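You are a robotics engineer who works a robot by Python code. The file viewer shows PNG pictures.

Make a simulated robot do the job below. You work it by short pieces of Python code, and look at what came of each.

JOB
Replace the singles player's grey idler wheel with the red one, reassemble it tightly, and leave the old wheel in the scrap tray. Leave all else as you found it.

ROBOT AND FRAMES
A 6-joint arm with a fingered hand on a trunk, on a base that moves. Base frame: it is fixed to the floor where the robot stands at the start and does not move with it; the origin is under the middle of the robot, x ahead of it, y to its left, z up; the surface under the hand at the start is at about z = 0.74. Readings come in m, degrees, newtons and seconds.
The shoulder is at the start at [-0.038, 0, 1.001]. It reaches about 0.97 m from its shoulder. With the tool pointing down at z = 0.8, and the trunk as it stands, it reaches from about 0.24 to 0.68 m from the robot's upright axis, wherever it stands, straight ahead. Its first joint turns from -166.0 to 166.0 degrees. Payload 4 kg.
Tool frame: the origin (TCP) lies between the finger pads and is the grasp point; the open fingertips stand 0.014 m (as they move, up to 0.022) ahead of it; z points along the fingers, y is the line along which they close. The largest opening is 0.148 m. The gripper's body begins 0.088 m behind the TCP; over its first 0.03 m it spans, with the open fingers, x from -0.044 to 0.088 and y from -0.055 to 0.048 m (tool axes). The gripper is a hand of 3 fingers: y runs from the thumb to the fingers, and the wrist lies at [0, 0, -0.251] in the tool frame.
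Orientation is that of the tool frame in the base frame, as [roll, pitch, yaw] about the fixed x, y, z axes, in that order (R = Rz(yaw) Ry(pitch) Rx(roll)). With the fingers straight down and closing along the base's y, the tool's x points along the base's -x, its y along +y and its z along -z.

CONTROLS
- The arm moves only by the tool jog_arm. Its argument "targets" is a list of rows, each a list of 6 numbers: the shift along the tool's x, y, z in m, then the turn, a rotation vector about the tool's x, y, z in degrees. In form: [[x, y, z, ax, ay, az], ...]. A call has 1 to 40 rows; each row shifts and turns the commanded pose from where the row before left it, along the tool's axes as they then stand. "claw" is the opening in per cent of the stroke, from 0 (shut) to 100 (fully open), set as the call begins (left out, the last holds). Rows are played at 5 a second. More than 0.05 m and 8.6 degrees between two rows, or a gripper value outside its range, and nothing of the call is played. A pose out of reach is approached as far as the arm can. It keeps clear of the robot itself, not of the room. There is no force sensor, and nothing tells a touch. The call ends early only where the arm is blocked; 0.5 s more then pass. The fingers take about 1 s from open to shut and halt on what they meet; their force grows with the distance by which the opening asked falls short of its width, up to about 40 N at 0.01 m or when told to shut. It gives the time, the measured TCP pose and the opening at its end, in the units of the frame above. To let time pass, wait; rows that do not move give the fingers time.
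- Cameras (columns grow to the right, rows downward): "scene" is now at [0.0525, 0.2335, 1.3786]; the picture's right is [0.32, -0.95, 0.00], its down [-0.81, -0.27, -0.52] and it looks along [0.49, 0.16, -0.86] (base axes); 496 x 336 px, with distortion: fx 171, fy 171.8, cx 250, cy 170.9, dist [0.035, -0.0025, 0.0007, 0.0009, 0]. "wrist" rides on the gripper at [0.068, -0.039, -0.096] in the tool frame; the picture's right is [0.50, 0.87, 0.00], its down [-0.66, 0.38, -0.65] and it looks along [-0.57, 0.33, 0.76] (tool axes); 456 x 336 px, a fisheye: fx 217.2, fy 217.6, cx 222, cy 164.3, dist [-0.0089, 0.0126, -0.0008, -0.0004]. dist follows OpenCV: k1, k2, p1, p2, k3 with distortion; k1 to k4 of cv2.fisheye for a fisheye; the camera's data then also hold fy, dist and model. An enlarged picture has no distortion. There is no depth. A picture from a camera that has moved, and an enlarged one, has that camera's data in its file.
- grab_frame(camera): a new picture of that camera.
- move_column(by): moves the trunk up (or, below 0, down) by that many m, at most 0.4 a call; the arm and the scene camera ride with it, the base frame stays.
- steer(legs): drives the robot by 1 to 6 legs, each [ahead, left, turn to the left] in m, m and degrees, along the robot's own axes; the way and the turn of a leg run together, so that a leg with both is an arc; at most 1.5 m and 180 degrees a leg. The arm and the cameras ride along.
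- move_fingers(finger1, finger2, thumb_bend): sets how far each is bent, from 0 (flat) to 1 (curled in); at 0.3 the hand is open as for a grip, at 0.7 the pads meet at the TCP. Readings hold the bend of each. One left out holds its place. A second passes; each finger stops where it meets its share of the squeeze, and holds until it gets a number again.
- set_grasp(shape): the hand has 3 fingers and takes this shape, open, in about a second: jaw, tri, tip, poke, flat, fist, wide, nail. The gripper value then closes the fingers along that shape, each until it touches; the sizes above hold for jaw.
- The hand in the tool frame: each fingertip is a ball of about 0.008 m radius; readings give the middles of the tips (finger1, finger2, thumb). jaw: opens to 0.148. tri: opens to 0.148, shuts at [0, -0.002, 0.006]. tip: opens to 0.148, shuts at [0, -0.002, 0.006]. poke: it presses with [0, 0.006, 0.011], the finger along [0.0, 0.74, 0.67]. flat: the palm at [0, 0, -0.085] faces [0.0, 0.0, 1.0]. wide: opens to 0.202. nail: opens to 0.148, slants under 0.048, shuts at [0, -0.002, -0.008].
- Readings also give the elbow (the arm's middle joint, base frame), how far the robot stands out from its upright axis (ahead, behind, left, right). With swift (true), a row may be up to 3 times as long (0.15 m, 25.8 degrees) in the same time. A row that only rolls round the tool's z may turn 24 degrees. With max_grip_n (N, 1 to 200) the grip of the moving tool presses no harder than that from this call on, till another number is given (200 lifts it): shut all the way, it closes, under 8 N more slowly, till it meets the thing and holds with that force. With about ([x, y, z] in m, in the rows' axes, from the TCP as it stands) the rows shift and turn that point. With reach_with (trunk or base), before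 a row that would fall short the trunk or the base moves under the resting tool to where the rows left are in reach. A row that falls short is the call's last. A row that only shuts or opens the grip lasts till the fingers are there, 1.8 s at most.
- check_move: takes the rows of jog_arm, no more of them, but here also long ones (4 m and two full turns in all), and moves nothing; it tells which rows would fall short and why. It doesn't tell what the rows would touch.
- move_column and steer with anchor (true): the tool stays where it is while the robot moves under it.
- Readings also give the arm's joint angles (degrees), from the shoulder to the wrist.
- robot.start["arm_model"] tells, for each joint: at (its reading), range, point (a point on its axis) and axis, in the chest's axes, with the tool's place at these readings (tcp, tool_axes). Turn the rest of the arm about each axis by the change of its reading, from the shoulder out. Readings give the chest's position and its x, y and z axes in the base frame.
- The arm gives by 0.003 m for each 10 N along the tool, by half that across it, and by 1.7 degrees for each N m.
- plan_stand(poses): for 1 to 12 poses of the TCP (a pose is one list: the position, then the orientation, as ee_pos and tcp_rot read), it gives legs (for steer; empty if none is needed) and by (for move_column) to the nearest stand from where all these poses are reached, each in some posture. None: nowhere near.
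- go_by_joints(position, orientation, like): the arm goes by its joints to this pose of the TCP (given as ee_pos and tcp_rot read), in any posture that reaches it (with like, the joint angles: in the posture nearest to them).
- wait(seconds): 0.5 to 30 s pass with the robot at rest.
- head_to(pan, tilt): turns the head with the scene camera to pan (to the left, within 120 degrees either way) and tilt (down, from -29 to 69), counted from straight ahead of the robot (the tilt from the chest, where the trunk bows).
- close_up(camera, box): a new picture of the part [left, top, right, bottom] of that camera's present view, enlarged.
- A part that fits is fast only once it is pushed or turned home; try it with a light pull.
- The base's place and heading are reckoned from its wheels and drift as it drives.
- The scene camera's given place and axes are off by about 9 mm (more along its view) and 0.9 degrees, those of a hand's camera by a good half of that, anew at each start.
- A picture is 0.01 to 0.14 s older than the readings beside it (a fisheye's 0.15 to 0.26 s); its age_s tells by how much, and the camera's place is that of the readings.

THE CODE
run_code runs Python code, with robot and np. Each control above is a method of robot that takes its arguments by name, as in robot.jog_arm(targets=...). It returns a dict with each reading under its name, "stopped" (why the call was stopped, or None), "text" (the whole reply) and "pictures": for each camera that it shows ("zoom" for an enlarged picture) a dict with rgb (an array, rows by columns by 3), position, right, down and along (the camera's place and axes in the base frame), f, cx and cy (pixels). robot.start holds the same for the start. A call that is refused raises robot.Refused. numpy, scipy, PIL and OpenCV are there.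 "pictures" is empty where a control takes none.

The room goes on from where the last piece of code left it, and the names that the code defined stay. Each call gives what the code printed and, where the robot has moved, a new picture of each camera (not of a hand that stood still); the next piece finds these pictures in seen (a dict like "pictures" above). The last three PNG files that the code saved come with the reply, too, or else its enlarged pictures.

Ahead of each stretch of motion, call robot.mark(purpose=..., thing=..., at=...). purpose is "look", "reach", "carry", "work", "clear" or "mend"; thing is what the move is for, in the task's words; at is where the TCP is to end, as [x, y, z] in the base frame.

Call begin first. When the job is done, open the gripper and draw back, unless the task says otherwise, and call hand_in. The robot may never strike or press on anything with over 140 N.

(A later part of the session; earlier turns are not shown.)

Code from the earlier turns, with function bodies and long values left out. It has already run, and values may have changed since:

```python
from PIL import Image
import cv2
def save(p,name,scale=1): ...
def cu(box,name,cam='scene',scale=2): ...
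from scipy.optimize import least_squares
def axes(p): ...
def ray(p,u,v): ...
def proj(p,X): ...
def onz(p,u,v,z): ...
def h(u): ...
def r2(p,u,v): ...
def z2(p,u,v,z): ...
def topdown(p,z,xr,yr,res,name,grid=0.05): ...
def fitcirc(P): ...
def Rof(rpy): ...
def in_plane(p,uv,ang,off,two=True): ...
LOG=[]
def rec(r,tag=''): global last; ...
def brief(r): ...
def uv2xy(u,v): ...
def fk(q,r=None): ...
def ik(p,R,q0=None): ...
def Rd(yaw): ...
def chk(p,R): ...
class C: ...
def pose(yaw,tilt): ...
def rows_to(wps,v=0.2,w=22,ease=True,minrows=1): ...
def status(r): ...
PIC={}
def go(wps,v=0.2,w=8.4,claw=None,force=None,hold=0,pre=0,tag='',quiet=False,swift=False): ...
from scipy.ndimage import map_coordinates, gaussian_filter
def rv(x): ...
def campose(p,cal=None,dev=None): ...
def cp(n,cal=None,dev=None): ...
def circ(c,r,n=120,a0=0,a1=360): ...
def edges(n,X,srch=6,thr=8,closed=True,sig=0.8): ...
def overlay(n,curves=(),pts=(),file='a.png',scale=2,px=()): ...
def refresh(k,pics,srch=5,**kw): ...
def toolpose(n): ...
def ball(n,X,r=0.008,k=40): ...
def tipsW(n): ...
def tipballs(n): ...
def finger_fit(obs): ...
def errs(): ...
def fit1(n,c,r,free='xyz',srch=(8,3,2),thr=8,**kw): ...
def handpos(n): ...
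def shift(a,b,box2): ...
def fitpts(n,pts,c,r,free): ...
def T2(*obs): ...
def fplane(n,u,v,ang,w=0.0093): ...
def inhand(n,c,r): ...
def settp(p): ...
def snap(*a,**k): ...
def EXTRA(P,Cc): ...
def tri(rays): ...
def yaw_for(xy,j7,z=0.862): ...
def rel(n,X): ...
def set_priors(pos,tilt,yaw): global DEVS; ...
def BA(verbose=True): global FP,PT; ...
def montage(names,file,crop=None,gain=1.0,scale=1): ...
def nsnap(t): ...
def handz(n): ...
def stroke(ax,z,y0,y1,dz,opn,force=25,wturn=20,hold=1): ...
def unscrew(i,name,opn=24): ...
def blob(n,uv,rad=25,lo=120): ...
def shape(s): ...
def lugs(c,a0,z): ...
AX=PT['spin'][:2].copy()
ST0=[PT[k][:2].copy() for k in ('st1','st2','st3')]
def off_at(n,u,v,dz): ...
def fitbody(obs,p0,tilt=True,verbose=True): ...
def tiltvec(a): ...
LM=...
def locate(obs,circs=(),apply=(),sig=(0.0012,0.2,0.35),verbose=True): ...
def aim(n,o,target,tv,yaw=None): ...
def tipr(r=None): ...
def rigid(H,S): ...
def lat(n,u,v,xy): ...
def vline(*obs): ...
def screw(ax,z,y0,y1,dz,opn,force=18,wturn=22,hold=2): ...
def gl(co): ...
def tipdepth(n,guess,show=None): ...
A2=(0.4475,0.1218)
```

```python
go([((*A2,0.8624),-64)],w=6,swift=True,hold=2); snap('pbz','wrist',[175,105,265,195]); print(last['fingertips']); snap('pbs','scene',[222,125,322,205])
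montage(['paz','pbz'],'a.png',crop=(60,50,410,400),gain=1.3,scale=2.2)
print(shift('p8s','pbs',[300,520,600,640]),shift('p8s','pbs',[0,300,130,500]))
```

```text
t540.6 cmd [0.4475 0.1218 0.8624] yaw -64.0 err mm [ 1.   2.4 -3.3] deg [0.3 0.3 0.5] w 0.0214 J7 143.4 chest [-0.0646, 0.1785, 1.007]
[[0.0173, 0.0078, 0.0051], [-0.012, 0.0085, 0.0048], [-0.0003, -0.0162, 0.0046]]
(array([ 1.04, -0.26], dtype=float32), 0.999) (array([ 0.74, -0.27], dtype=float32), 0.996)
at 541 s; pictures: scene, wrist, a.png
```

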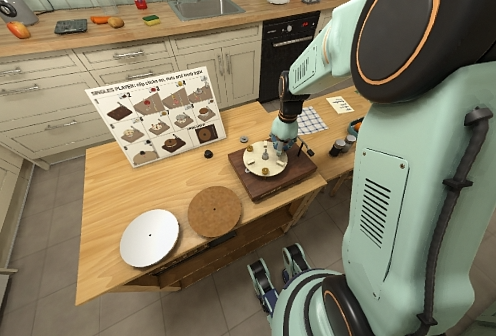

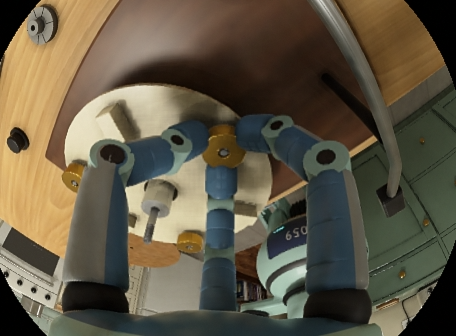

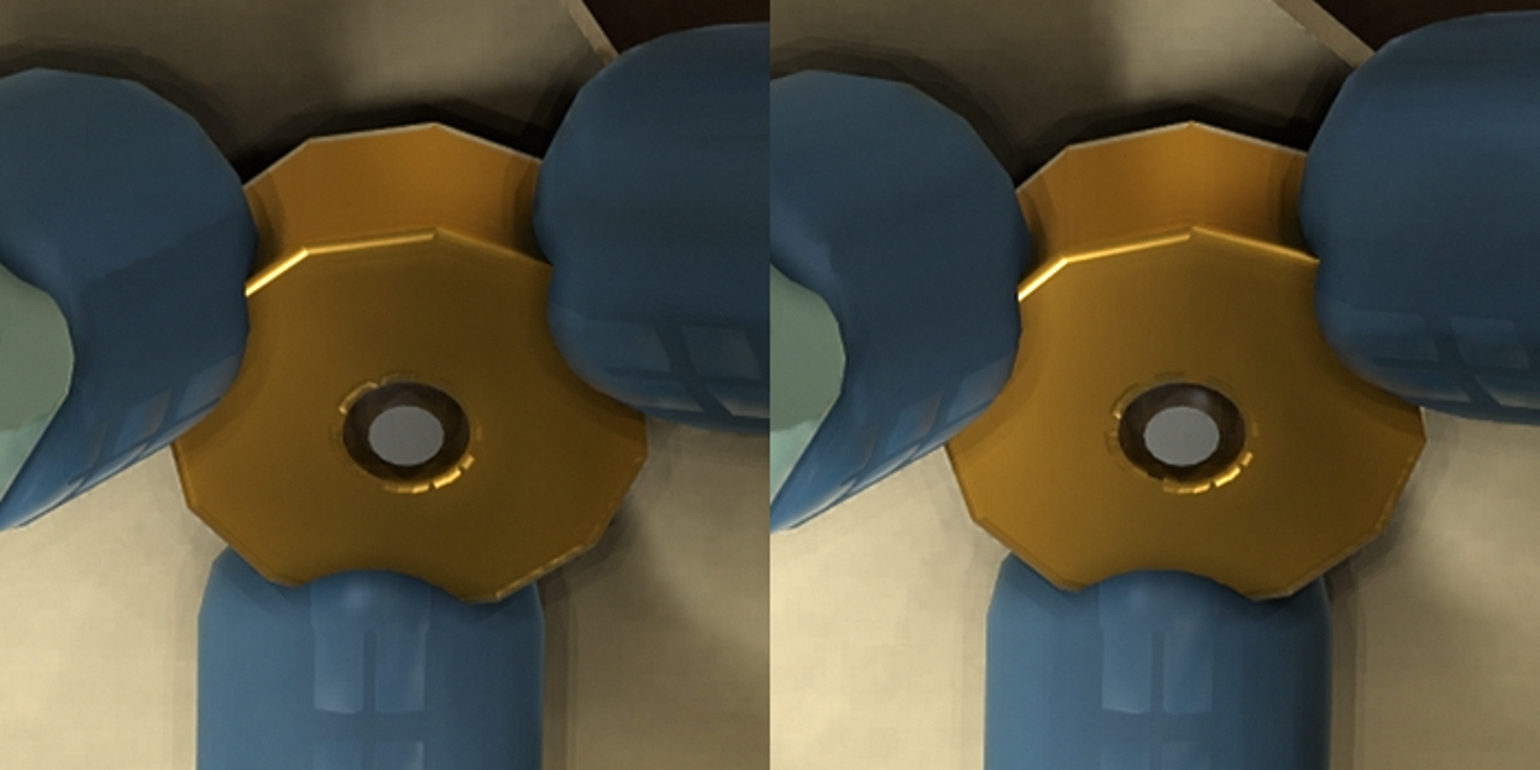

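```python
robot.mark(purpose='clear',thing='third nut',at=[*A2,0.925])
go([((*A2,0.885),-64),((0.444,0.135,0.928),-55)],v=[0.08,0.15],claw=24,force=12,pre=3,quiet=True)
for i,(tag,r) in enumerate(LOG):
    if 50<r['time']<107 and 'cmd' in r:
        print(i,tag,r['time'],r.get('shape'),r['ee_pos'],'cmd',r['cmd'][0],round(r['cmd'][2],1),r['gripper_width'],'J7',r['joint angles'][6],np.array(r['fingertips']).round(4).tolist())
ks=list(PIC); print([(k,PIC[k]['cam'][0],tuple(PIC[k]['cmd'][0].round(3))) for k in ks[:ks.index('a0')] if PIC[k]['cam']=='wrist'][-26:])
snap('r0s','scene',[232,135,298,190],'r0s.png'); snap('r0p','scene',[110,180,250,275],'r0p.png')
```

```text
19  53.1 jaw [0.4346, 0.1915, 0.9024] cmd [0.4348 0.1912 0.9009] 256.0 0.0257 J7 -165.6 [[0.0181, 0.0103, 0.0055], [-0.0173, 0.0109, 0.0058], [0.0001, -0.0182, 0.0041]]
20  57.8 jaw [0.4358, 0.1905, 0.8972] cmd [0.4348 0.1912 0.8983] -76.0 0.0438 J7 166.1 [[0.0274, 0.0152, 0.0056], [-0.0256, 0.0145, 0.0065], [-0.001, -0.0301, 0.0064]]
21  59.2 jaw [0.4351, 0.1896, 0.899] cmd [0.4348 0.1912 0.8983] -76.0 0.0233 J7 166.0 [[0.0185, 0.0095, 0.0071], [-0.0179, 0.0108, 0.0055], [0.0001, -0.0177, 0.0044]]
22  63.5 jaw [0.4353, 0.1908, 0.9011] cmd [0.4348 0.1912 0.9018] 256.0 0.0233 J7 -166.2 [[0.0185, 0.0095, 0.0071], [-0.0181, 0.0098, 0.0059], [0.0001, -0.0177, 0.0044]]
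23  64.9 jaw [0.4262, 0.2154, 0.9422] cmd [0.425 0.215 0.94 ] 236.0 0.0232 J7 -141.4 [[0.0173, 0.0104, 0.0071], [-0.0178, 0.0099, 0.0075], [0.0001, -0.0177, 0.0044]]
24  66.9 jaw [0.5752, 0.4006, 0.8406] cmd [0.575 0.4   0.84 ] 190.0 0.0232 J7 -78.3 [[0.0173, 0.0104, 0.0071], [-0.0178, 0.0099, 0.0075], [0.0001, -0.0177, 0.0044]]
25  68.4 jaw [0.578, 0.4055, 0.7803] cmd [0.578 0.405 0.779] 186.0 0.0233 J7 -74.4 [[0.0173, 0.0104, 0.0071], [-0.0178, 0.0099, 0.0075], [0.0001, -0.0177, 0.0044]]
26  69.5 jaw [0.5778, 0.4045, 0.7788] cmd [0.578 0.405 0.779] 186.0 0.0471 J7 -74.4 [[0.0289, 0.0156, 0.0064], [-0.0282, 0.0162, 0.006], [-0.0006, -0.0323, 0.0062]]
27  70.4 jaw [0.579, 0.4046, 0.8148] cmd [0.578 0.405 0.815] 186.0 0.0469 J7 -74.1 [[0.0289, 0.0156, 0.0064], [-0.0273, 0.016, 0.0065], [-0.0006, -0.0323, 0.0062]]
28  72.8 jaw [0.4344, 0.1909, 0.9213] cmd [0.4347 0.1908 0.92  ] 216.0 0.148 J7 -126.3 [[0.0708, 0.0404, 0.006], [-0.0709, 0.0407, 0.0061], [0.0001, -0.0828, 0.0063]]
29 wide 73.7 wide [0.4346, 0.1912, 0.9214] cmd [0.4347 0.1908 0.92  ] 216.0 0.2015 J7 -126.0 [[0.0953, 0.0545, -0.0129], [-0.0947, 0.0547, -0.0108], [0.0008, -0.1101, -0.0132]]
30  74.9 wide [0.4351, 0.191, 0.8684] cmd [0.4344 0.1902 0.868 ] 216.0 0.2016 J7 -126.1 [[0.0953, 0.0545, -0.0129], [-0.0955, 0.0548, -0.0117], [-0.0003, -0.1089, -0.0138]]
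31  76.4 wide [0.4346, 0.1905, 0.87] cmd [0.4344 0.1902 0.868 ] 216.0 0.1859 J7 -126.2 [[0.0848, 0.0487, -0.0045], [-0.0854, 0.0491, -0.0053], [-0.0008, -0.0986, -0.0062]]
32  77.1 wide [0.434, 0.1904, 0.8764] cmd [0.4344 0.1902 0.876 ] 216.0 0.1848 J7 -126.1 [[0.0849, 0.0487, -0.0052], [-0.0842, 0.0486, -0.0038], [0.0, -0.099, -0.0061]]
33  80.4 wide [0.3043, 0.4186, 0.8] cmd [0.3015 0.419  0.8   ] 216.0 0.185 J7 -82.0 [[0.0849, 0.0487, -0.0052], [-0.0847, 0.048, -0.005], [0.0004, -0.0977, -0.0061]]
34  81.6 wide [0.3032, 0.4192, 0.7782] cmd [0.3015 0.419  0.7745] 216.0 0.1839 J7 -80.6 [[0.0849, 0.0487, -0.0052], [-0.0847, 0.048, -0.005], [0.0008, -0.0991, -0.0062]]
35  83.0 wide [0.3026, 0.4194, 0.7751] cmd [0.3015 0.419  0.7745] 216.0 0.2002 J7 -80.5 [[0.0934, 0.0545, -0.011], [-0.0964, 0.0555, -0.0119], [0.0002, -0.1088, -0.0137]]
36  83.9 wide [0.3027, 0.4194, 0.8208] cmd [0.3015 0.419  0.82  ] 216.0 0.2002 J7 -82.0 [[0.0934, 0.0545, -0.011], [-0.0964, 0.0555, -0.0119], [0.0002, -0.1088, -0.0137]]
37  86.3 wide [0.4352, 0.1888, 0.8963] cmd [0.4345 0.1905 0.895 ] 216.0 0.2002 J7 -126.3 [[0.0934, 0.0545, -0.011], [-0.0964, 0.0555, -0.0119], [0.0002, -0.1088, -0.0137]]
38  87.1 wide [0.4348, 0.1891, 0.8742] cmd [0.4345 0.1902 0.8735] 216.0 0.1929 J7 -126.1 [[0.0889, 0.0513, -0.0073], [-0.0889, 0.0509, -0.0072], [0.0009, -0.103, -0.0086]]
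39  88.7 wide [0.4346, 0.1896, 0.8761] cmd [0.4345 0.1902 0.8735] 216.0 0.1646 J7 -126.2 [[0.0771, 0.0453, 0.0019], [-0.0768, 0.0438, 0.0004], [-0.0001, -0.0885, 0.0021]]
40  89.8 wide [0.4342, 0.1905, 0.8899] cmd [0.4345 0.1902 0.8825] 216.0 0.1266 J7 -126.8 [[0.0465, 0.0261, 0.0091], [-0.0474, 0.028, 0.0101], [-0.0004, -0.0671, 0.0079]]
41  90.9 wide [0.4346, 0.1904, 0.8903] cmd [0.4345 0.1902 0.89  ] 216.0 0.1951 J7 -126.1 [[0.0928, 0.053, -0.0101], [-0.0935, 0.0537, -0.0105], [0.0002, -0.1054, -0.01]]
42  91.6 wide [0.4352, 0.1898, 0.8668] cmd [0.4345 0.1902 0.866 ] 216.0 0.1953 J7 -126.1 [[0.0928, 0.053, -0.0101], [-0.0935, 0.0537, -0.0105], [0.0001, -0.106, -0.0107]]
43  93.3 wide [0.4349, 0.1906, 0.8669] cmd [0.4345 0.1902 0.866 ] 216.0 0.1696 J7 -126.1 [[0.0786, 0.0459, -0.0002], [-0.0784, 0.0454, 0.0006], [-0.0011, -0.0911, -0.0002]]
44  94.1 wide [0.4338, 0.1892, 0.8691] cmd [0.4345 0.1902 0.8715] 216.0 0.1667 J7 -126.1 [[0.0773, 0.0447, 0.0006], [-0.0771, 0.0441, 0.001], [-0.0006, -0.0892, 0.0012]]
45  95.0 wide [0.4348, 0.1896, 0.8801] cmd [0.4345 0.1902 0.88  ] 216.0 0.1628 J7 -126.2 [[0.0773, 0.0447, 0.0006], [-0.0768, 0.0447, 0.0006], [-0.0006, -0.0892, 0.0012]]
47  102.3 wide [0.2723, 0.6288, 0.8065] cmd [0.2715 0.629  0.805 ] 240.0 0.1613 J7 -84.9 [[0.0776, 0.0443, 0.0009], [-0.0761, 0.0443, 0.0021], [-0.0006, -0.0892, 0.0012]]
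48  103.8 wide [0.2732, 0.629, 0.7897] cmd [0.2715 0.629  0.7845] 240.0 0.1614 J7 -85.8 [[0.0779, 0.0448, 0.0008], [-0.0748, 0.0445, 0.0031], [-0.0004, -0.0899, 0.0008]]
49  105.1 wide [0.2723, 0.6296, 0.7852] cmd [0.2715 0.629  0.7845] 240.0 0.1947 J7 -85.1 [[0.0918, 0.0522, -0.0088], [-0.0912, 0.0533, -0.009], [0.0, -0.1065, -0.0117]]
50  105.9 wide [0.2725, 0.6294, 0.8314] cmd [0.2715 0.629  0.83  ] 240.0 0.1957 J7 -85.8 [[0.0931, 0.0533, -0.0099], [-0.0912, 0.0533, -0.009], [0.0, -0.1065, -0.0117]]
[('kn0', 'w', (np.float64(0.578), np.float64(0.405), np.float64(0.779))), ('kn1', 'w', (np.float64(0.578), np.float64(0.405), np.float64(0.779))), ('m0', 'w', (np.float64(0.435), np.float64(0.191), np.float64(0.92))), ('m0f', 'w', (np.float64(0.435), np.float64(0.191), np.float64(0.92))), ('sp3', 'w', (np.float64(0.435), np.float64(0.191), np.float64(0.92))), ('m1', 'w', (np.float64(0.434), np.float64(0.19), np.float64(0.868))), ('m2', 'w', (np.float64(0.434), np.float64(0.19), np.float64(0.876))), ('m2z', 'w', (np.float64(0.514), np.float64(0.396), np.float64(0.774))), ('m3', 'w', (np.float64(0.366), np.float64(0.214), np.float64(0.886))), ('m4', 'w', (np.float64(0.302), np.float64(0.419), np.float64(0.774))), ('m5', 'w', (np.float64(0.302), np.float64(0.419), np.float64(0.774))), ('p1', 'w', (np.float64(0.434), np.float64(0.19), np.float64(0.895))), ('p1z', 'w', (np.float64(0.504), np.float64(0.459), np.float64(0.793))), ('p2', 'w', (np.float64(0.434), np.float64(0.19), np.float64(0.866))), ('p2z', 'w', (np.float64(0.503), np.float64(0.459), np.float64(0.775))), ('p3', 'w', (np.float64(0.434), np.float64(0.19), np.float64(0.872))), ('p4', 'w', (np.float64(0.434), np.float64(0.19), np.float64(0.88))), ('p4b', 'w', (np.float64(0.434), np.float64(0.19), np.float64(0.88))),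 ('p4c', 'w', (np.float64(0.434), np.float64(0.19), np.float64(0.88))), ('p5', 'w', (np.float64(0.272), np.float64(0.629), np.float64(0.805))), ('p6', 'w', (np.float64(0.272), np.float64(0.629), np.float64(0.784))), ('p7', 'w', (np.float64(0.272), np.float64(0.629), np.float64(0.784))), ('n0', 'w', (np.float64(0.4), np.float64(0.24), np.float64(0.94))), ('n0f', 'w', (np.float64(0.4), np.float64(0.24), np.float64(0.94))), ('n0a', 'w', (np.float64(0.4), np.float64(0.24), np.float64(0.94))), ('n0b', 'w', (np.float64(0.4), np.float64(0.24), np.float64(0.94)))]
at 543 s; pictures: scene, wrist, r0s.png, r0p.png
```

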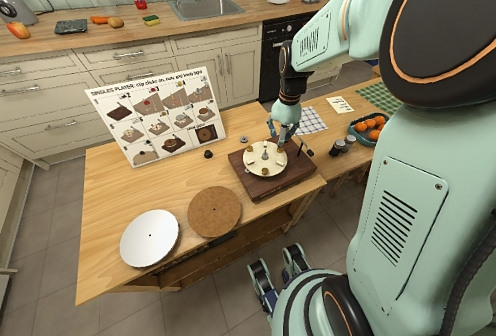

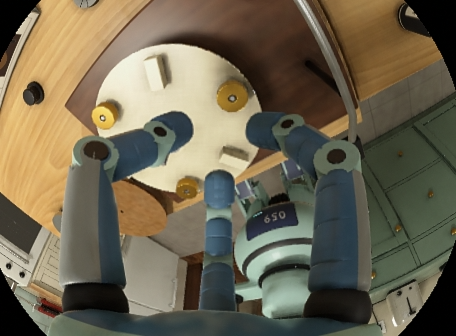

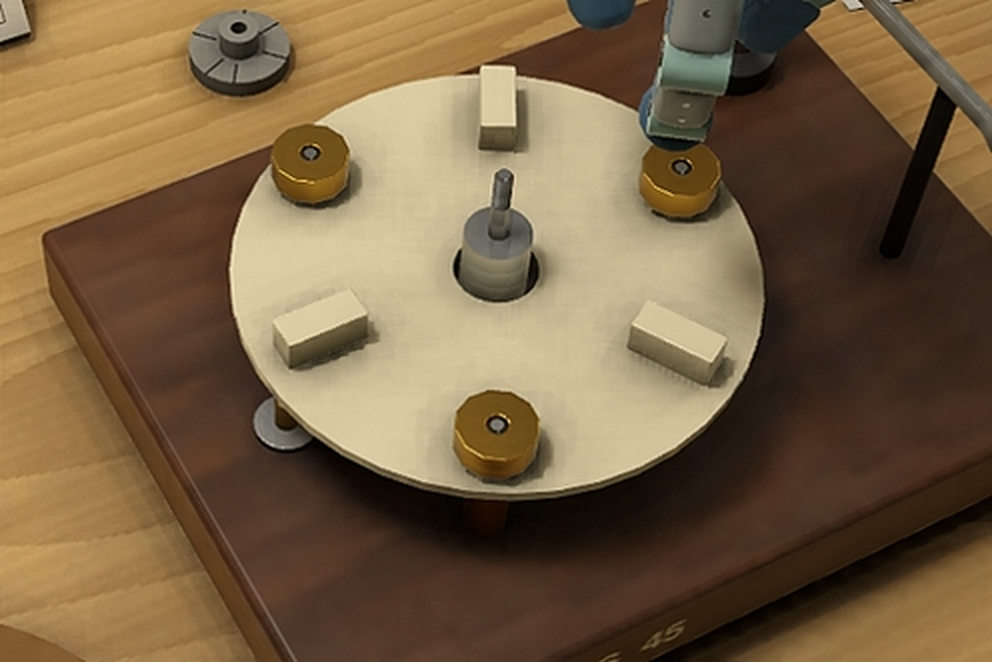

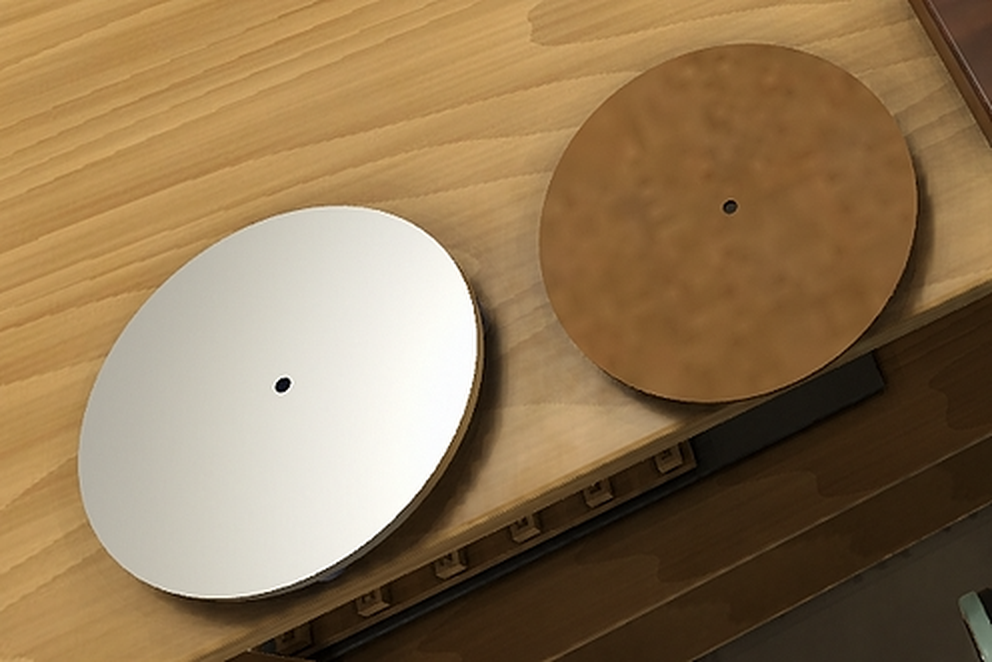

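```python
for n in ('p2','p3','p4','p5','p6','p7'):
    print(n,inhand(n,toolpose(n)[0]+[0,0,0.0075],0.0872), toolpose(n)[0])
snap('r1','wrist',[20,0,440,300]); snap('r1a','wrist',[50,30,270,220])
robot.mark(purpose='reach',thing='platter',at=[0.2715,0.629,0.783])
go([((0.41,0.26,0.94),20),((0.2712,0.6292,0.88),235),((0.2712,0.6292,0.832),240)],v=[0.2,0.2,0.1],w=21,swift=True,claw=100,quiet=True)
shape('wide')
go([((0.2712,0.6292,0.812),240)],v=0.04,claw=98,hold=3)
snap('r2','wrist',[20,0,440,300]); print(inhand('r2',[0.2717,0.6274,0.7942],0.0872))
```

```text
p2 (array([0.1, 0.1, 8.3]), 0.08, 114) [0.435  0.1907 0.8658]
p3 (array([ 0.1, -0.1,  7. ]), 0.1, 108) [0.4345 0.1897 0.8686]
p4 (array([-0.6,  0.3,  6.5]), 0.08, 105) [0.4348 0.1895 0.8789]
p5 (array([ 1. , -0.5,  4.6]), 0.28, 96) [0.2719 0.6295 0.8055]
p6 (array([ 0.1, -1. ,  5.2]), 0.08, 102) [0.2721 0.6296 0.7888]
p7 (array([-0.2, -0.9,  9.3]), 0.08, 111) [0.2718 0.6295 0.7843]
t549.2 cmd [0.2712 0.6292 0.812 ] yaw 240.0 err mm [ 3.8 -1.1 -2.8] deg [ 0.  -0.1 -0.4] w 0.1965 J7 -85.5 chest [-0.0658, 0.1761, 1.0062]
(array([ -2.7,   0.2, -15. ]), 0.06, 107)
at 549 s; pictures: scene, wrist, 764_zoom.png, 765_zoom.png, 769_zoom.png
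```

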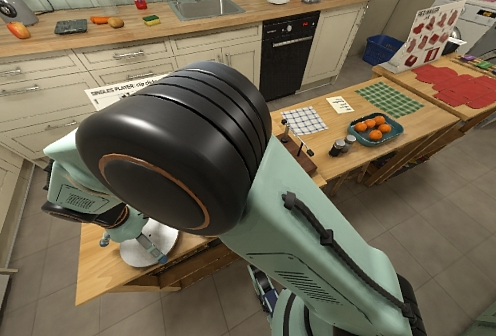

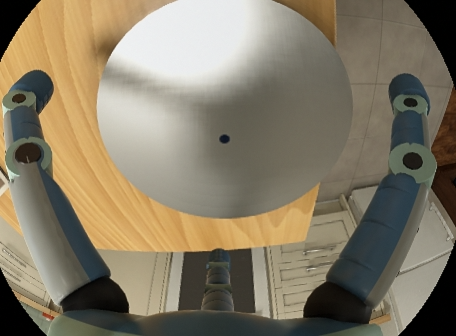

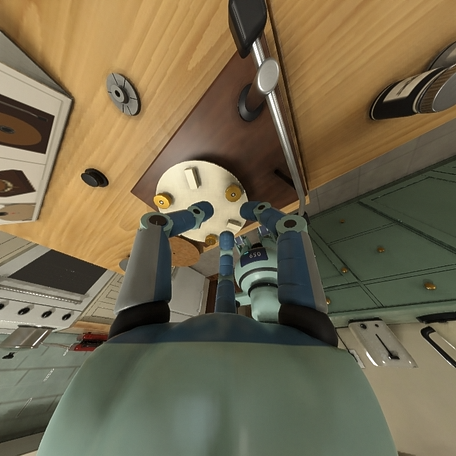

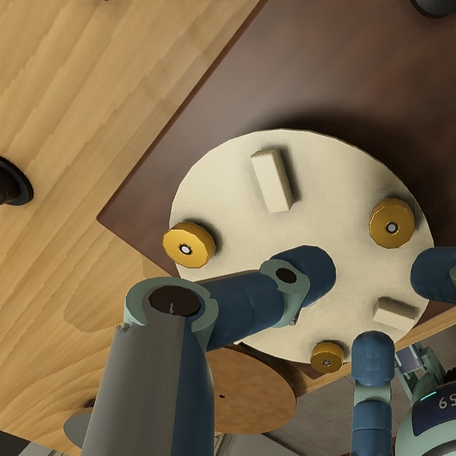

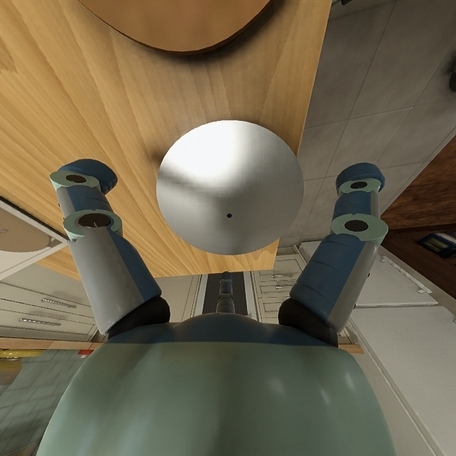

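```python
go([((0.2695,0.6294,0.795),240),((0.2695,0.6294,0.7842),240)],v=[0.05,0.03],hold=3)
snap('r3','wrist',[20,0,440,300],'r3.png',1); print(inhand('r3',[0.2717,0.6274,0.7942],0.0872))
```

```text
t550.7 cmd [0.2695 0.6294 0.7842] yaw 240.0 err mm [ 2.2  0.6 -2.3] deg [ 0.  -0.1 -0.4] w 0.1965 J7 -84.7 chest [-0.0658, 0.176, 1.0062]
(array([-0.2, -0.3, 13.2]), 0.07, 110)
at 551 s; pictures: scene, wrist, r3.png
```

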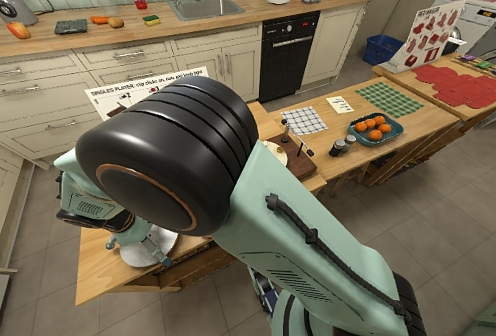

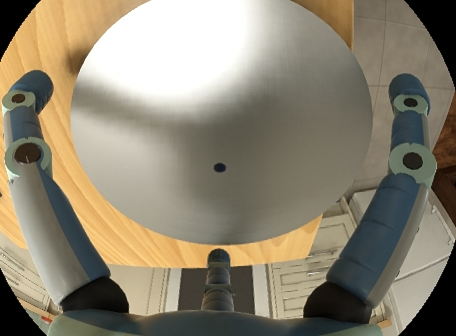

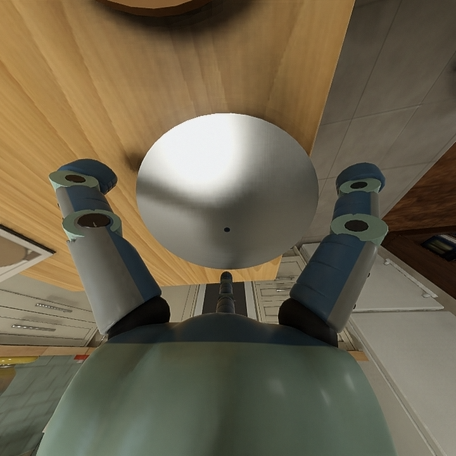

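```python
go([((0.2695,0.6292,0.7850),240)],claw=0,force=20,hold=8)
print(last['fingertips']); snap('r4','wrist',[20,0,440,300]); print(inhand('r4',toolpose('r4')[0]+[0,0,0.012],0.0872))
robot.mark(purpose='carry',thing='platter',at=[0.4342,0.1903,0.863])
go([((0.2695,0.6292,0.792),240),((0.2695,0.6292,0.806),240)],v=[0.015,0.03],claw=0,force=28,hold=2)
print(last['fingertips']); snap('r5','wrist',[20,0,440,300],'r5.png',1); print(inhand('r5',toolpose('r5')[0]+[0,0,0.011],0.0872))
```

```text
t553.7 cmd [0.2695 0.6292 0.785 ] yaw 240.0 err mm [ 2.   1.5 -3. ] deg [ 0.1  0.2 -0.6] w 0.167 J7 -84.9 chest [-0.066, 0.176, 1.0062]
[[0.0778, 0.0454, 0.0009], [-0.077, 0.0439, 0.0013], [-0.0005, -0.0906, -0.0003]]
(array([ 0.4, -0.6, 11.9]), 0.08, 106)
t555.4 cmd [0.2695 0.6292 0.806 ] yaw 240.0 err mm [ 2.7 -2.  -3. ] deg [ 0.1 -0.1 -0.3] w 0.1637 J7 -85.1 chest [-0.0656, 0.1763, 1.0062]
[[0.0781, 0.044, 0.001], [-0.077, 0.0439, 0.0013], [0.0002, -0.0901, 0.001]]
(array([ 0.8, -0.6, 10.9]), 0.09, 101)
at 555 s; pictures: scene, wrist, r5.png
```

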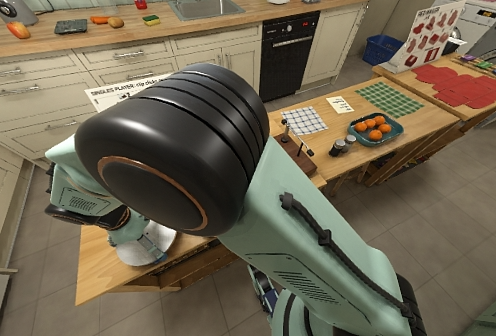

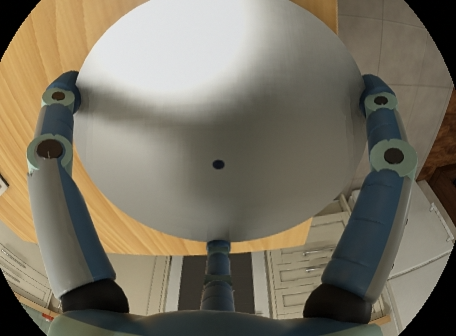

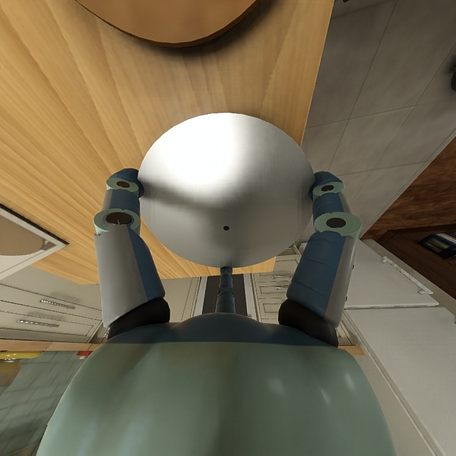

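```python
go([((0.275,0.615,0.85),239),((0.325,0.48,0.905),232),((0.375,0.35,0.918),224),((0.4336,0.1915,0.918),216),((0.4336,0.1915,0.906),216),((0.4336,0.1915,0.899),216)],v=[0.07,0.11,0.12,0.10,0.04,0.018],hold=4)
snap('r6','wrist',[20,0,440,300],'r6.png'); snap('r6s','scene',[232,128,298,183],'r6s.png'); snap('r6f','wrist')
print(inhand('r6',toolpose('r6')[0]+[0,0,0.010],0.0872)); print(last['fingertips'])
```

```text
t562.5 cmd [0.4336 0.1915 0.899 ] yaw 216.0 err mm [ 2.1 -1.1 -3.3] deg [-0.3 -0.1 -0.1] w 0.1628 J7 -125.3 chest [-0.0655, 0.176, 1.0062]
(array([ 0.6, -1. ,  9.6]), 0.16, 110)
[[0.0781, 0.044, 0.001], [-0.0765, 0.0431, 0.0018], [0.0002, -0.0901, 0.001]]
at 563 s; pictures: scene, wrist, r6.png, r6s.png
```

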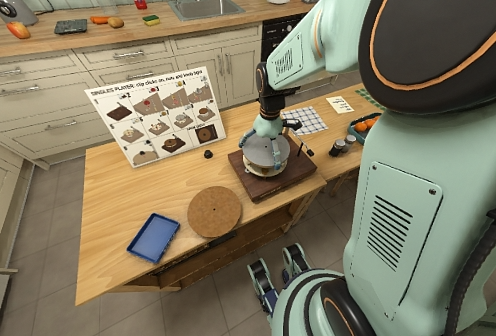

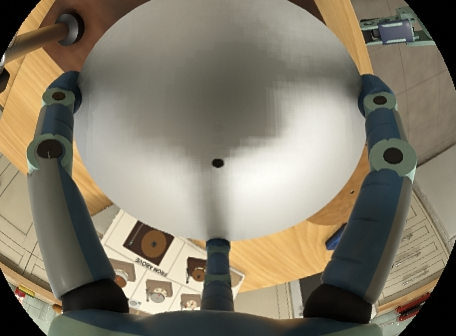

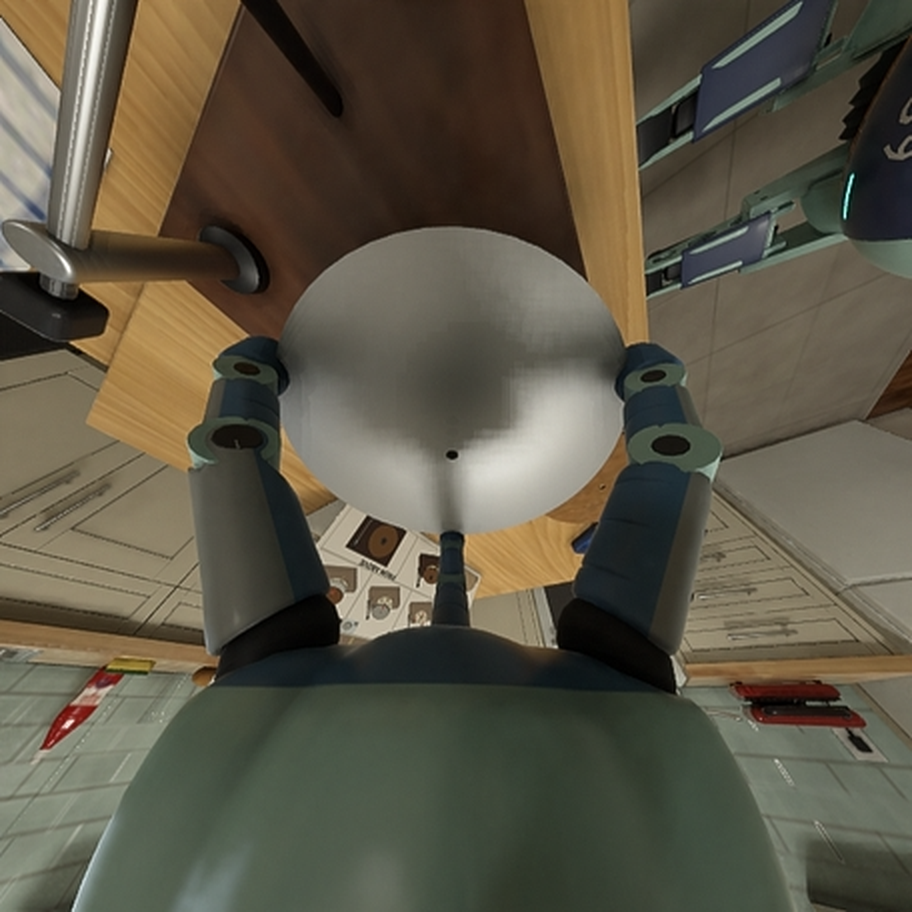

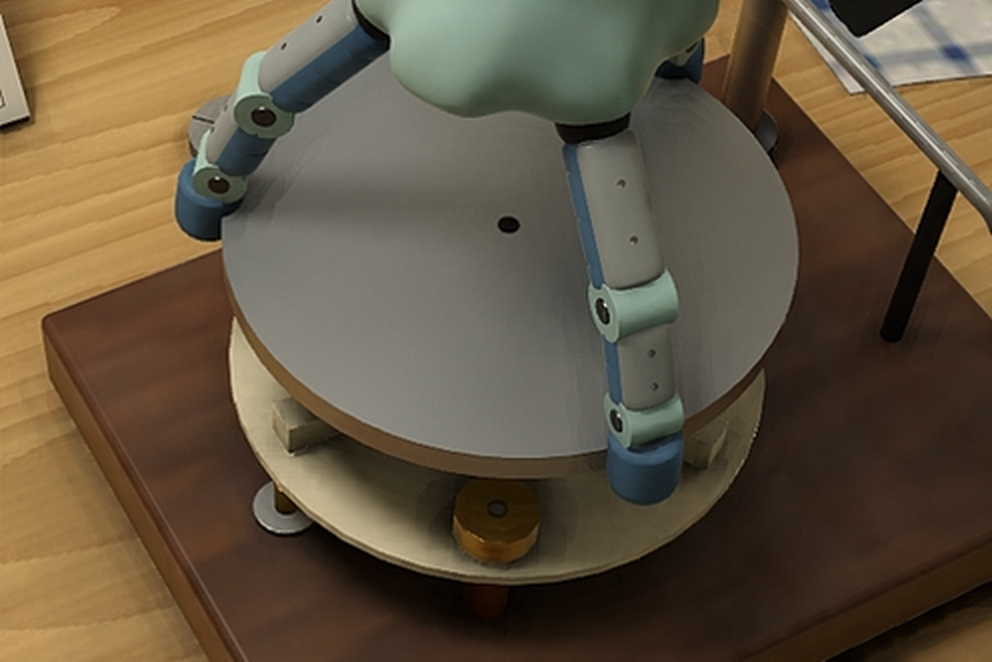

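```python
snap('r6h','scene',[258,143,274,159],'r6h.png'); snap('r6z','wrist',[200,145,236,181])
montage(['p1','r6'],'a.png',scale=2)
print(fit1('p1',[*AX,0.8735],0.0872),toolpose('p1')[0], PIC['p1'].get('dev'))
```

```text
(array([0.4344, 0.1899, 0.8738]), np.float64(0.0872), 0.06, 120) [0.4347 0.1895 0.8957] [-0.0001  0.0004  0.0003  0.0006  0.001  -0.    ]
at 563 s; pictures: r6h.png, a.png
```

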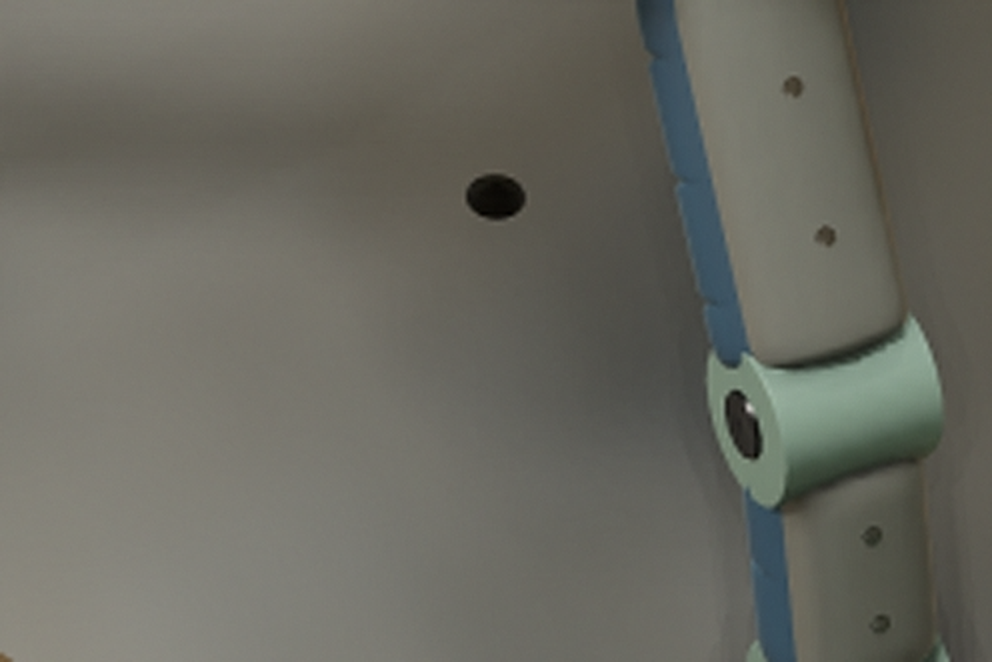

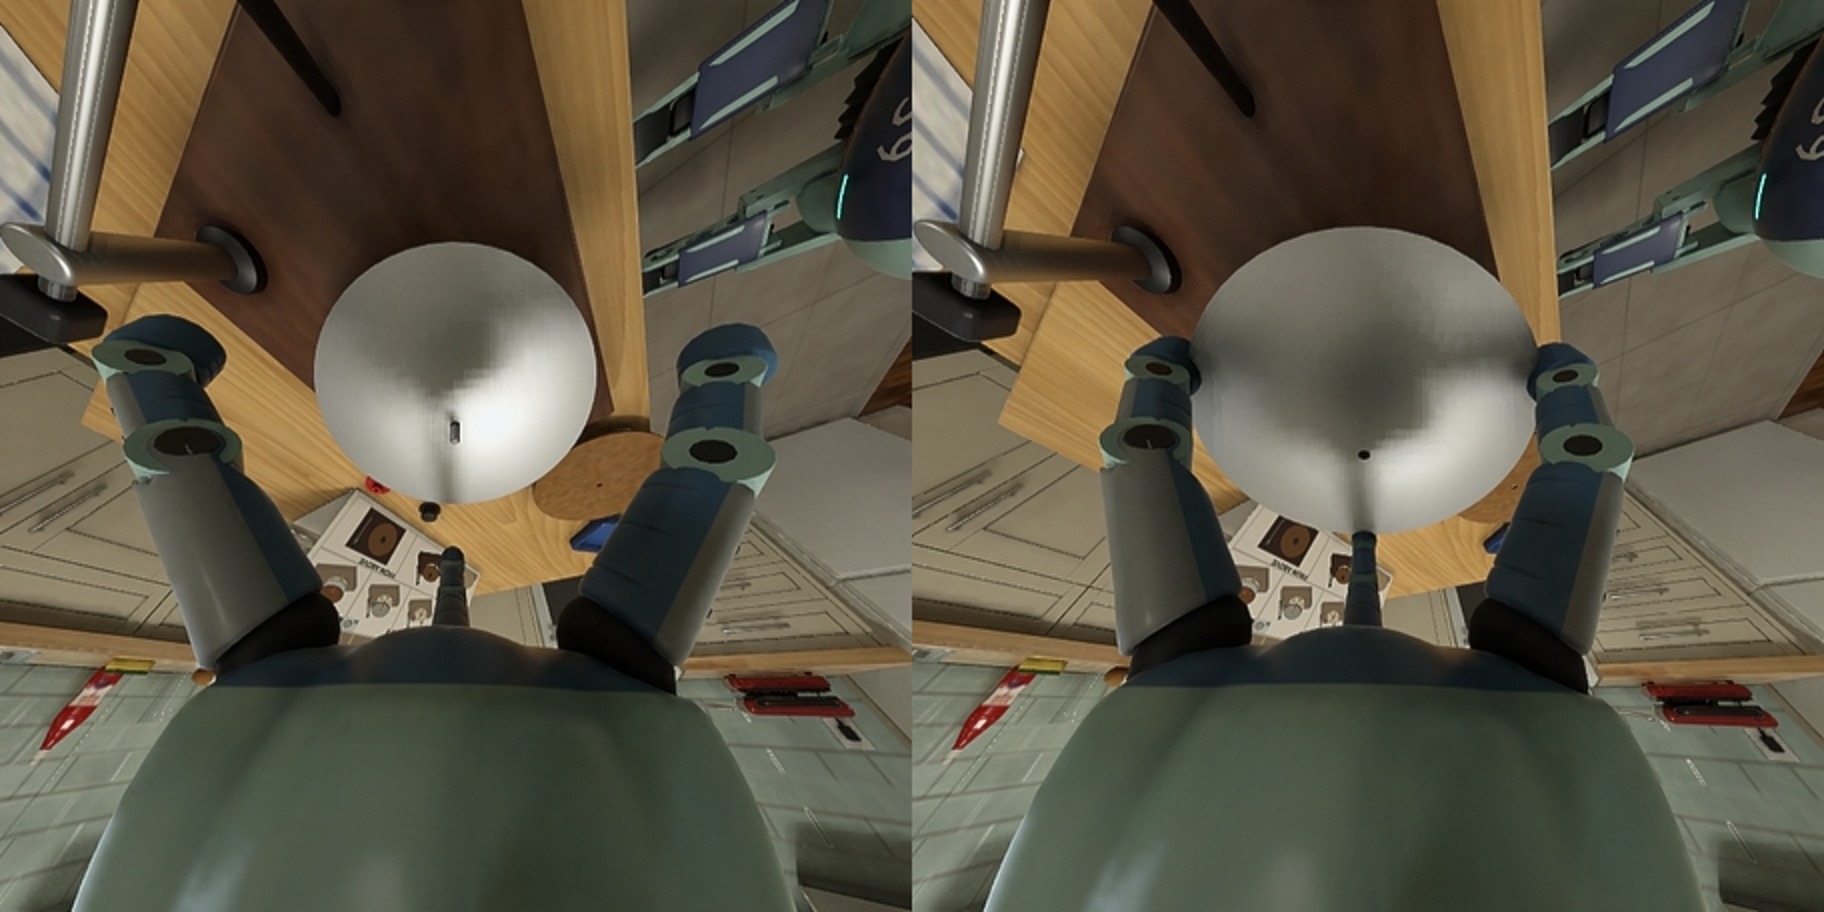

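```python
def relpose(ref,cur,patches,verbose=True):
    """patches: (u,v,halfsize,z or None(for far: dist), kind) in 2x px of ref. Dense alignment, solves dev of cur."""
    qa=cp(ref); A=PIC[ref]['rgb'].astype(float).mean(2); B=PIC[cur]['rgb'].astype(float).mean(2)
    A=np.log(gaussian_filter(A,0.8)+8); B=np.log(gaussian_filter(B,0.8)+8); D=[]
    for u,v,s,z in patches:
        uu,vv=np.meshgrid(np.arange(int(u/2-s/2),int(u/2+s/2)),np.arange(int(v/2-s/2),int(v/2+s/2))); uu=uu.ravel(); vv=vv.ravel(); ok=(uu>3)&(vv>3)&(uu<452)&(vv<452); uu=uu[ok]; vv=vv[ok]
        o=np.array(qa['position']); d=np.array([ray(qa,a,b)[1] for a,b in zip(uu,vv)])
        X=o+d*(((z-o[2])/d[:,2])[:,None] if z<1.0 else z); a=A[vv,uu]; D.append((X,(a-a.mean())/max(a.std(),0.1)))
    pr=np.r_[[0.002]*3,np.radians([0.4]*3)]
    def f(x,split=False):
        q=cp(cur,dev=x); out=[]
        for X,a in D:
            uv=proj(q,X); b=map_coordinates(B,[uv[:,1],uv[:,0]],order=1,mode='nearest'); out.append(((b-b.mean())/max(b.std(),0.1)-a)*3)
        return out if split else np.concatenate(out+[x/pr])
    s=least_squares(f,np.zeros(6),x_scale=pr,loss='soft_l1',diff_step=None,jac='3-point'); PIC[cur]['dev']=s.x
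    if verbose: print('dev mm',(s.x[:3]*1e3).round(2),'deg',np.degrees(s.x[3:]).round(2),[round(float(np.std(o))/3,2) for o in f(s.x,True)])
    return s.x
PAT=[(335,100,26,0.808),(250,270,26,0.812),(215,235,18,0.812),(165,232,20,0.806),(205,110,20,0.806),(228,30,20,0.806),(535,60,20,0.806),(562,190,20,0.806),(55,255,30,0.897),(380,540,28,0.80),(632,100,16,0.7607),(85,715,40,2.0),(780,700,50,2.0),(60,510,40,1.6),(810,640,40,1.5)]
for ref in ('p1',):
    dv=relpose(ref,'r6',PAT); PIC['r6z']['dev']=dv
    c,r,e,k=fit1('r6',toolpose('r6')[0]+[0,0,0.0096],0.0872); print('platter',c,e,'TCP',toolpose('r6')[0])
im=PIC['r6z']['rgb'].astype(float).mean(2); m=im<0.4*np.median(im); ys,xs=np.nonzero(m); hu,hv=(xs.min()+xs.max())+0.5,(ys.min()+ys.max())+0.5; print(hu,hv)
print('tri',T2(('r6z',hu,hv),('r6h',496,196.5)), 'vline',vline(('r6z',hu,hv),('r6h',496,196.5)), 'scene at z',z2(cp('r6h'),496,196.5,c[2]), 'wrist at z',z2(cp('r6z'),hu,hv,c[2]))
print('scene check nut',z2(cp('r6s'),497.5,509,0.8592),ST0[0])
```

```text
dev mm [-0.7   0.23 -0.87] deg [-0.09 -0.06  0.01] [0.08, 0.07, 0.17, 0.14, 0.09, 0.07, 0.06, 0.1, 0.11, 0.44, 0.23, 0.07, 0.13, 0.15, 0.14]
platter [0.4361 0.1891 0.904 ] 0.18 TCP [0.4354 0.1902 0.8945]
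457.5 461.5
tri (array([0.4357, 0.1891, 0.9052]), array([0.11, 0.11])) vline [0.4356 0.1892] scene at z [0.4368 0.1887 0.904 ] wrist at z [0.436 0.19  0.904]
scene check nut [0.3671 0.2122 0.8592] [0.3672 0.2125]
at 563 s; pictures: none, as the robot has not moved
```

```python
def holepx(n):
    im=PIC[n]['rgb'].astype(float).mean(2); m=(im<0.45*np.median(im)).astype(np.uint8); nl,lab,stt,cen=cv2.connectedComponentsWithStats(m)
    k=1+np.argmin(np.linalg.norm(cen[1:]-np.array(im.shape[::-1])/2,axis=1)+1e4*(stt[1:,4]<200)); x,y,w,h_=stt[k,:4]
    return 2*x+w-0.5,2*y+h_-0.5
go([((0.4321,0.1925,0.8972),216)],v=0.008,hold=4)
snap('r7','wrist',[20,0,440,300]); snap('r7h','scene',[258,140,274,156],'r7h.png'); snap('r7z','wrist',[200,145,236,181])
dv=relpose('p1','r7',PAT); PIC['r7z']['dev']=dv
c,r,e,k=fit1('r7',toolpose('r7')[0]+[0,0,0.0096],0.0872); print('platter',c,e,'TCP',toolpose('r7')[0])
a_,b_=holepx('r7z'),holepx('r7h'); print(a_,b_,T2(('r7z',*a_),('r7h',*b_)),vline(('r7z',*a_),('r7h',*b_)))
```

```text
t563.8 cmd [0.4321 0.1925 0.8972] yaw 216.0 err mm [ 0.6 -1.3 -2.8] deg [-0.3 -0.1 -0.1] w 0.1621 J7 -125.2 chest [-0.0655, 0.1761, 1.0062]
dev mm [ 0.04 -0.65 -0.36] deg [-0.08 -0.07  0.  ] [0.08, 0.1, 0.14, 0.09, 0.06, 0.09, 0.05, 0.11, 0.12, 0.4, 0.22, 0.05, 0.12, 0.15, 0.14]
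platter [0.4345 0.189  0.9031] 0.23 TCP [0.4335 0.1902 0.8934]
(np.float64(454.5), np.float64(465.5)) (np.float64(498.5), np.float64(311.5)) (array([0.4339, 0.1894, 0.9038]), array([0.05, 0.05])) [0.4339 0.1893]
at 564 s; pictures: scene, wrist, r7h.png
```

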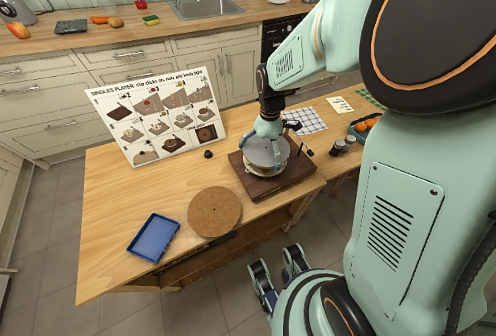

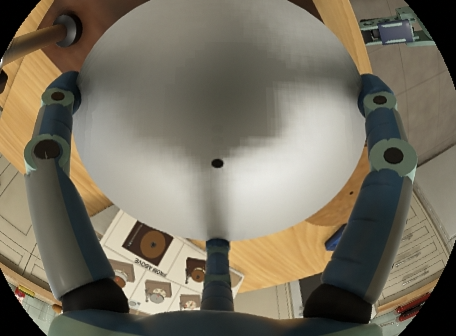

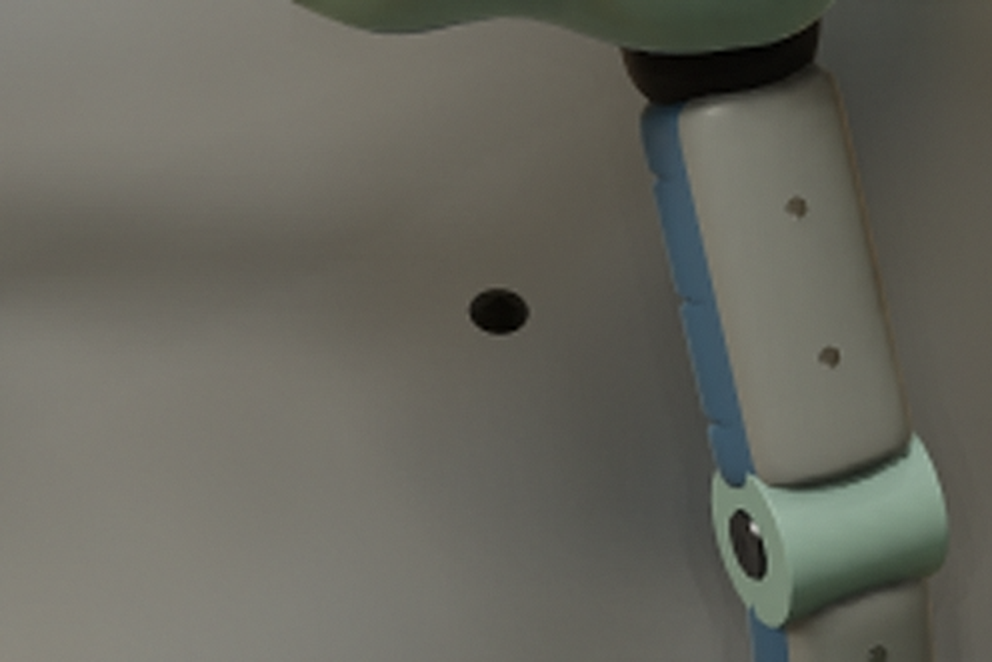

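```python
go([((0.4323,0.1932,0.8962),216),((0.4323,0.1932,0.8865),216)],v=[0.005,0.01],hold=3)
snap('r8','wrist',[20,0,440,300]); snap('r8z','wrist',[200,145,236,181]); snap('r8h','scene',[258,140,274,156])
print(inhand('r8',toolpose('r8')[0]+[0,0,0.010],0.0872)); print(last['fingertips'])
Image.fromarray(np.hstack([PIC['r8z']['rgb'][60:391],PIC['r8h']['rgb']])).save('a.png')
```

```text
t565.9 cmd [0.4323 0.1932 0.8865] yaw 216.0 err mm [ 2.6 -1.8 -1.7] deg [-0.3 -0.1 -0.1] w 0.1618 J7 -125.1 chest [-0.0656, 0.176, 1.0062]
(array([ 1. , -1.3,  9.4]), 0.23, 110)
[[0.0777, 0.0439, 0.0013], [-0.0765, 0.0431, 0.0018], [0.0006, -0.0901, 0.0002]]
at 566 s; pictures: scene, wrist, a.png
```

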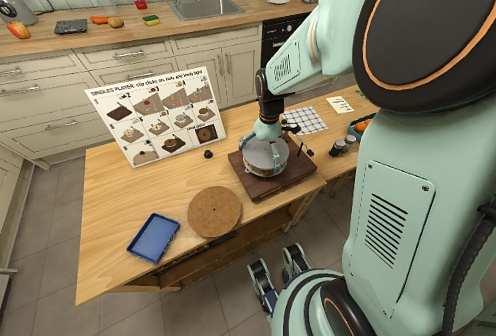

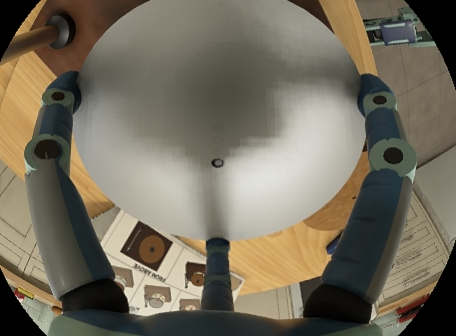

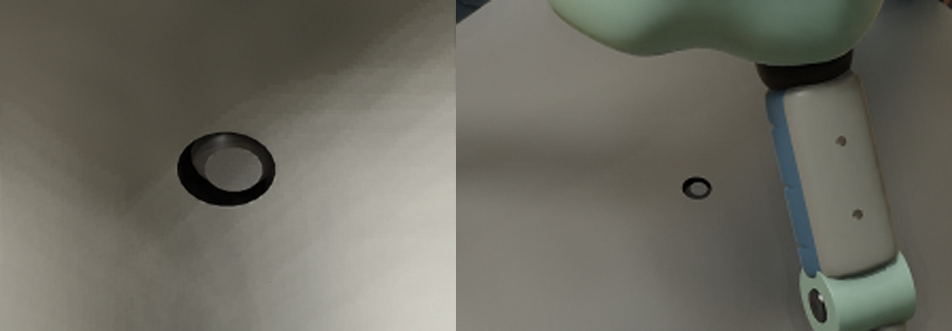

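```python
go([((0.4316,0.1932,0.880),216),((0.4320,0.1928,0.8645),216)],v=[0.015,0.018],hold=3)
snap('r9','wrist',[20,0,440,300]); snap('r9s','scene',[232,135,298,190])
print(inhand('r9',toolpose('r9')[0]+[0,0,0.010],0.0872)); print(last['fingertips']); print(fit1('r9s',[*AX,0.8735],0.0872,free='xy'))
overlay('r9s',curves=[circ([*AX,0.8735],0.0872,n=200)],pts=[LM['spin']],file='a.png')
```

```text
t568.2 cmd [0.432  0.1928 0.8645] yaw 216.0 err mm [ 1.6 -0.8  0.3] deg [-0.2 -0.3 -0. ] w 0.1618 J7 -125.2 chest [-0.0658, 0.1761, 1.0063]
(array([ 1.1, -1.1,  9.6]), 0.21, 110)
[[0.0777, 0.0439, 0.0013], [-0.0765, 0.0431, 0.0018], [0.0006, -0.0901, 0.0002]]
(array([0.435 , 0.1903, 0.8735]), np.float64(0.0872), 0.25, 83)
at 568 s; pictures: scene, wrist, a.png
```

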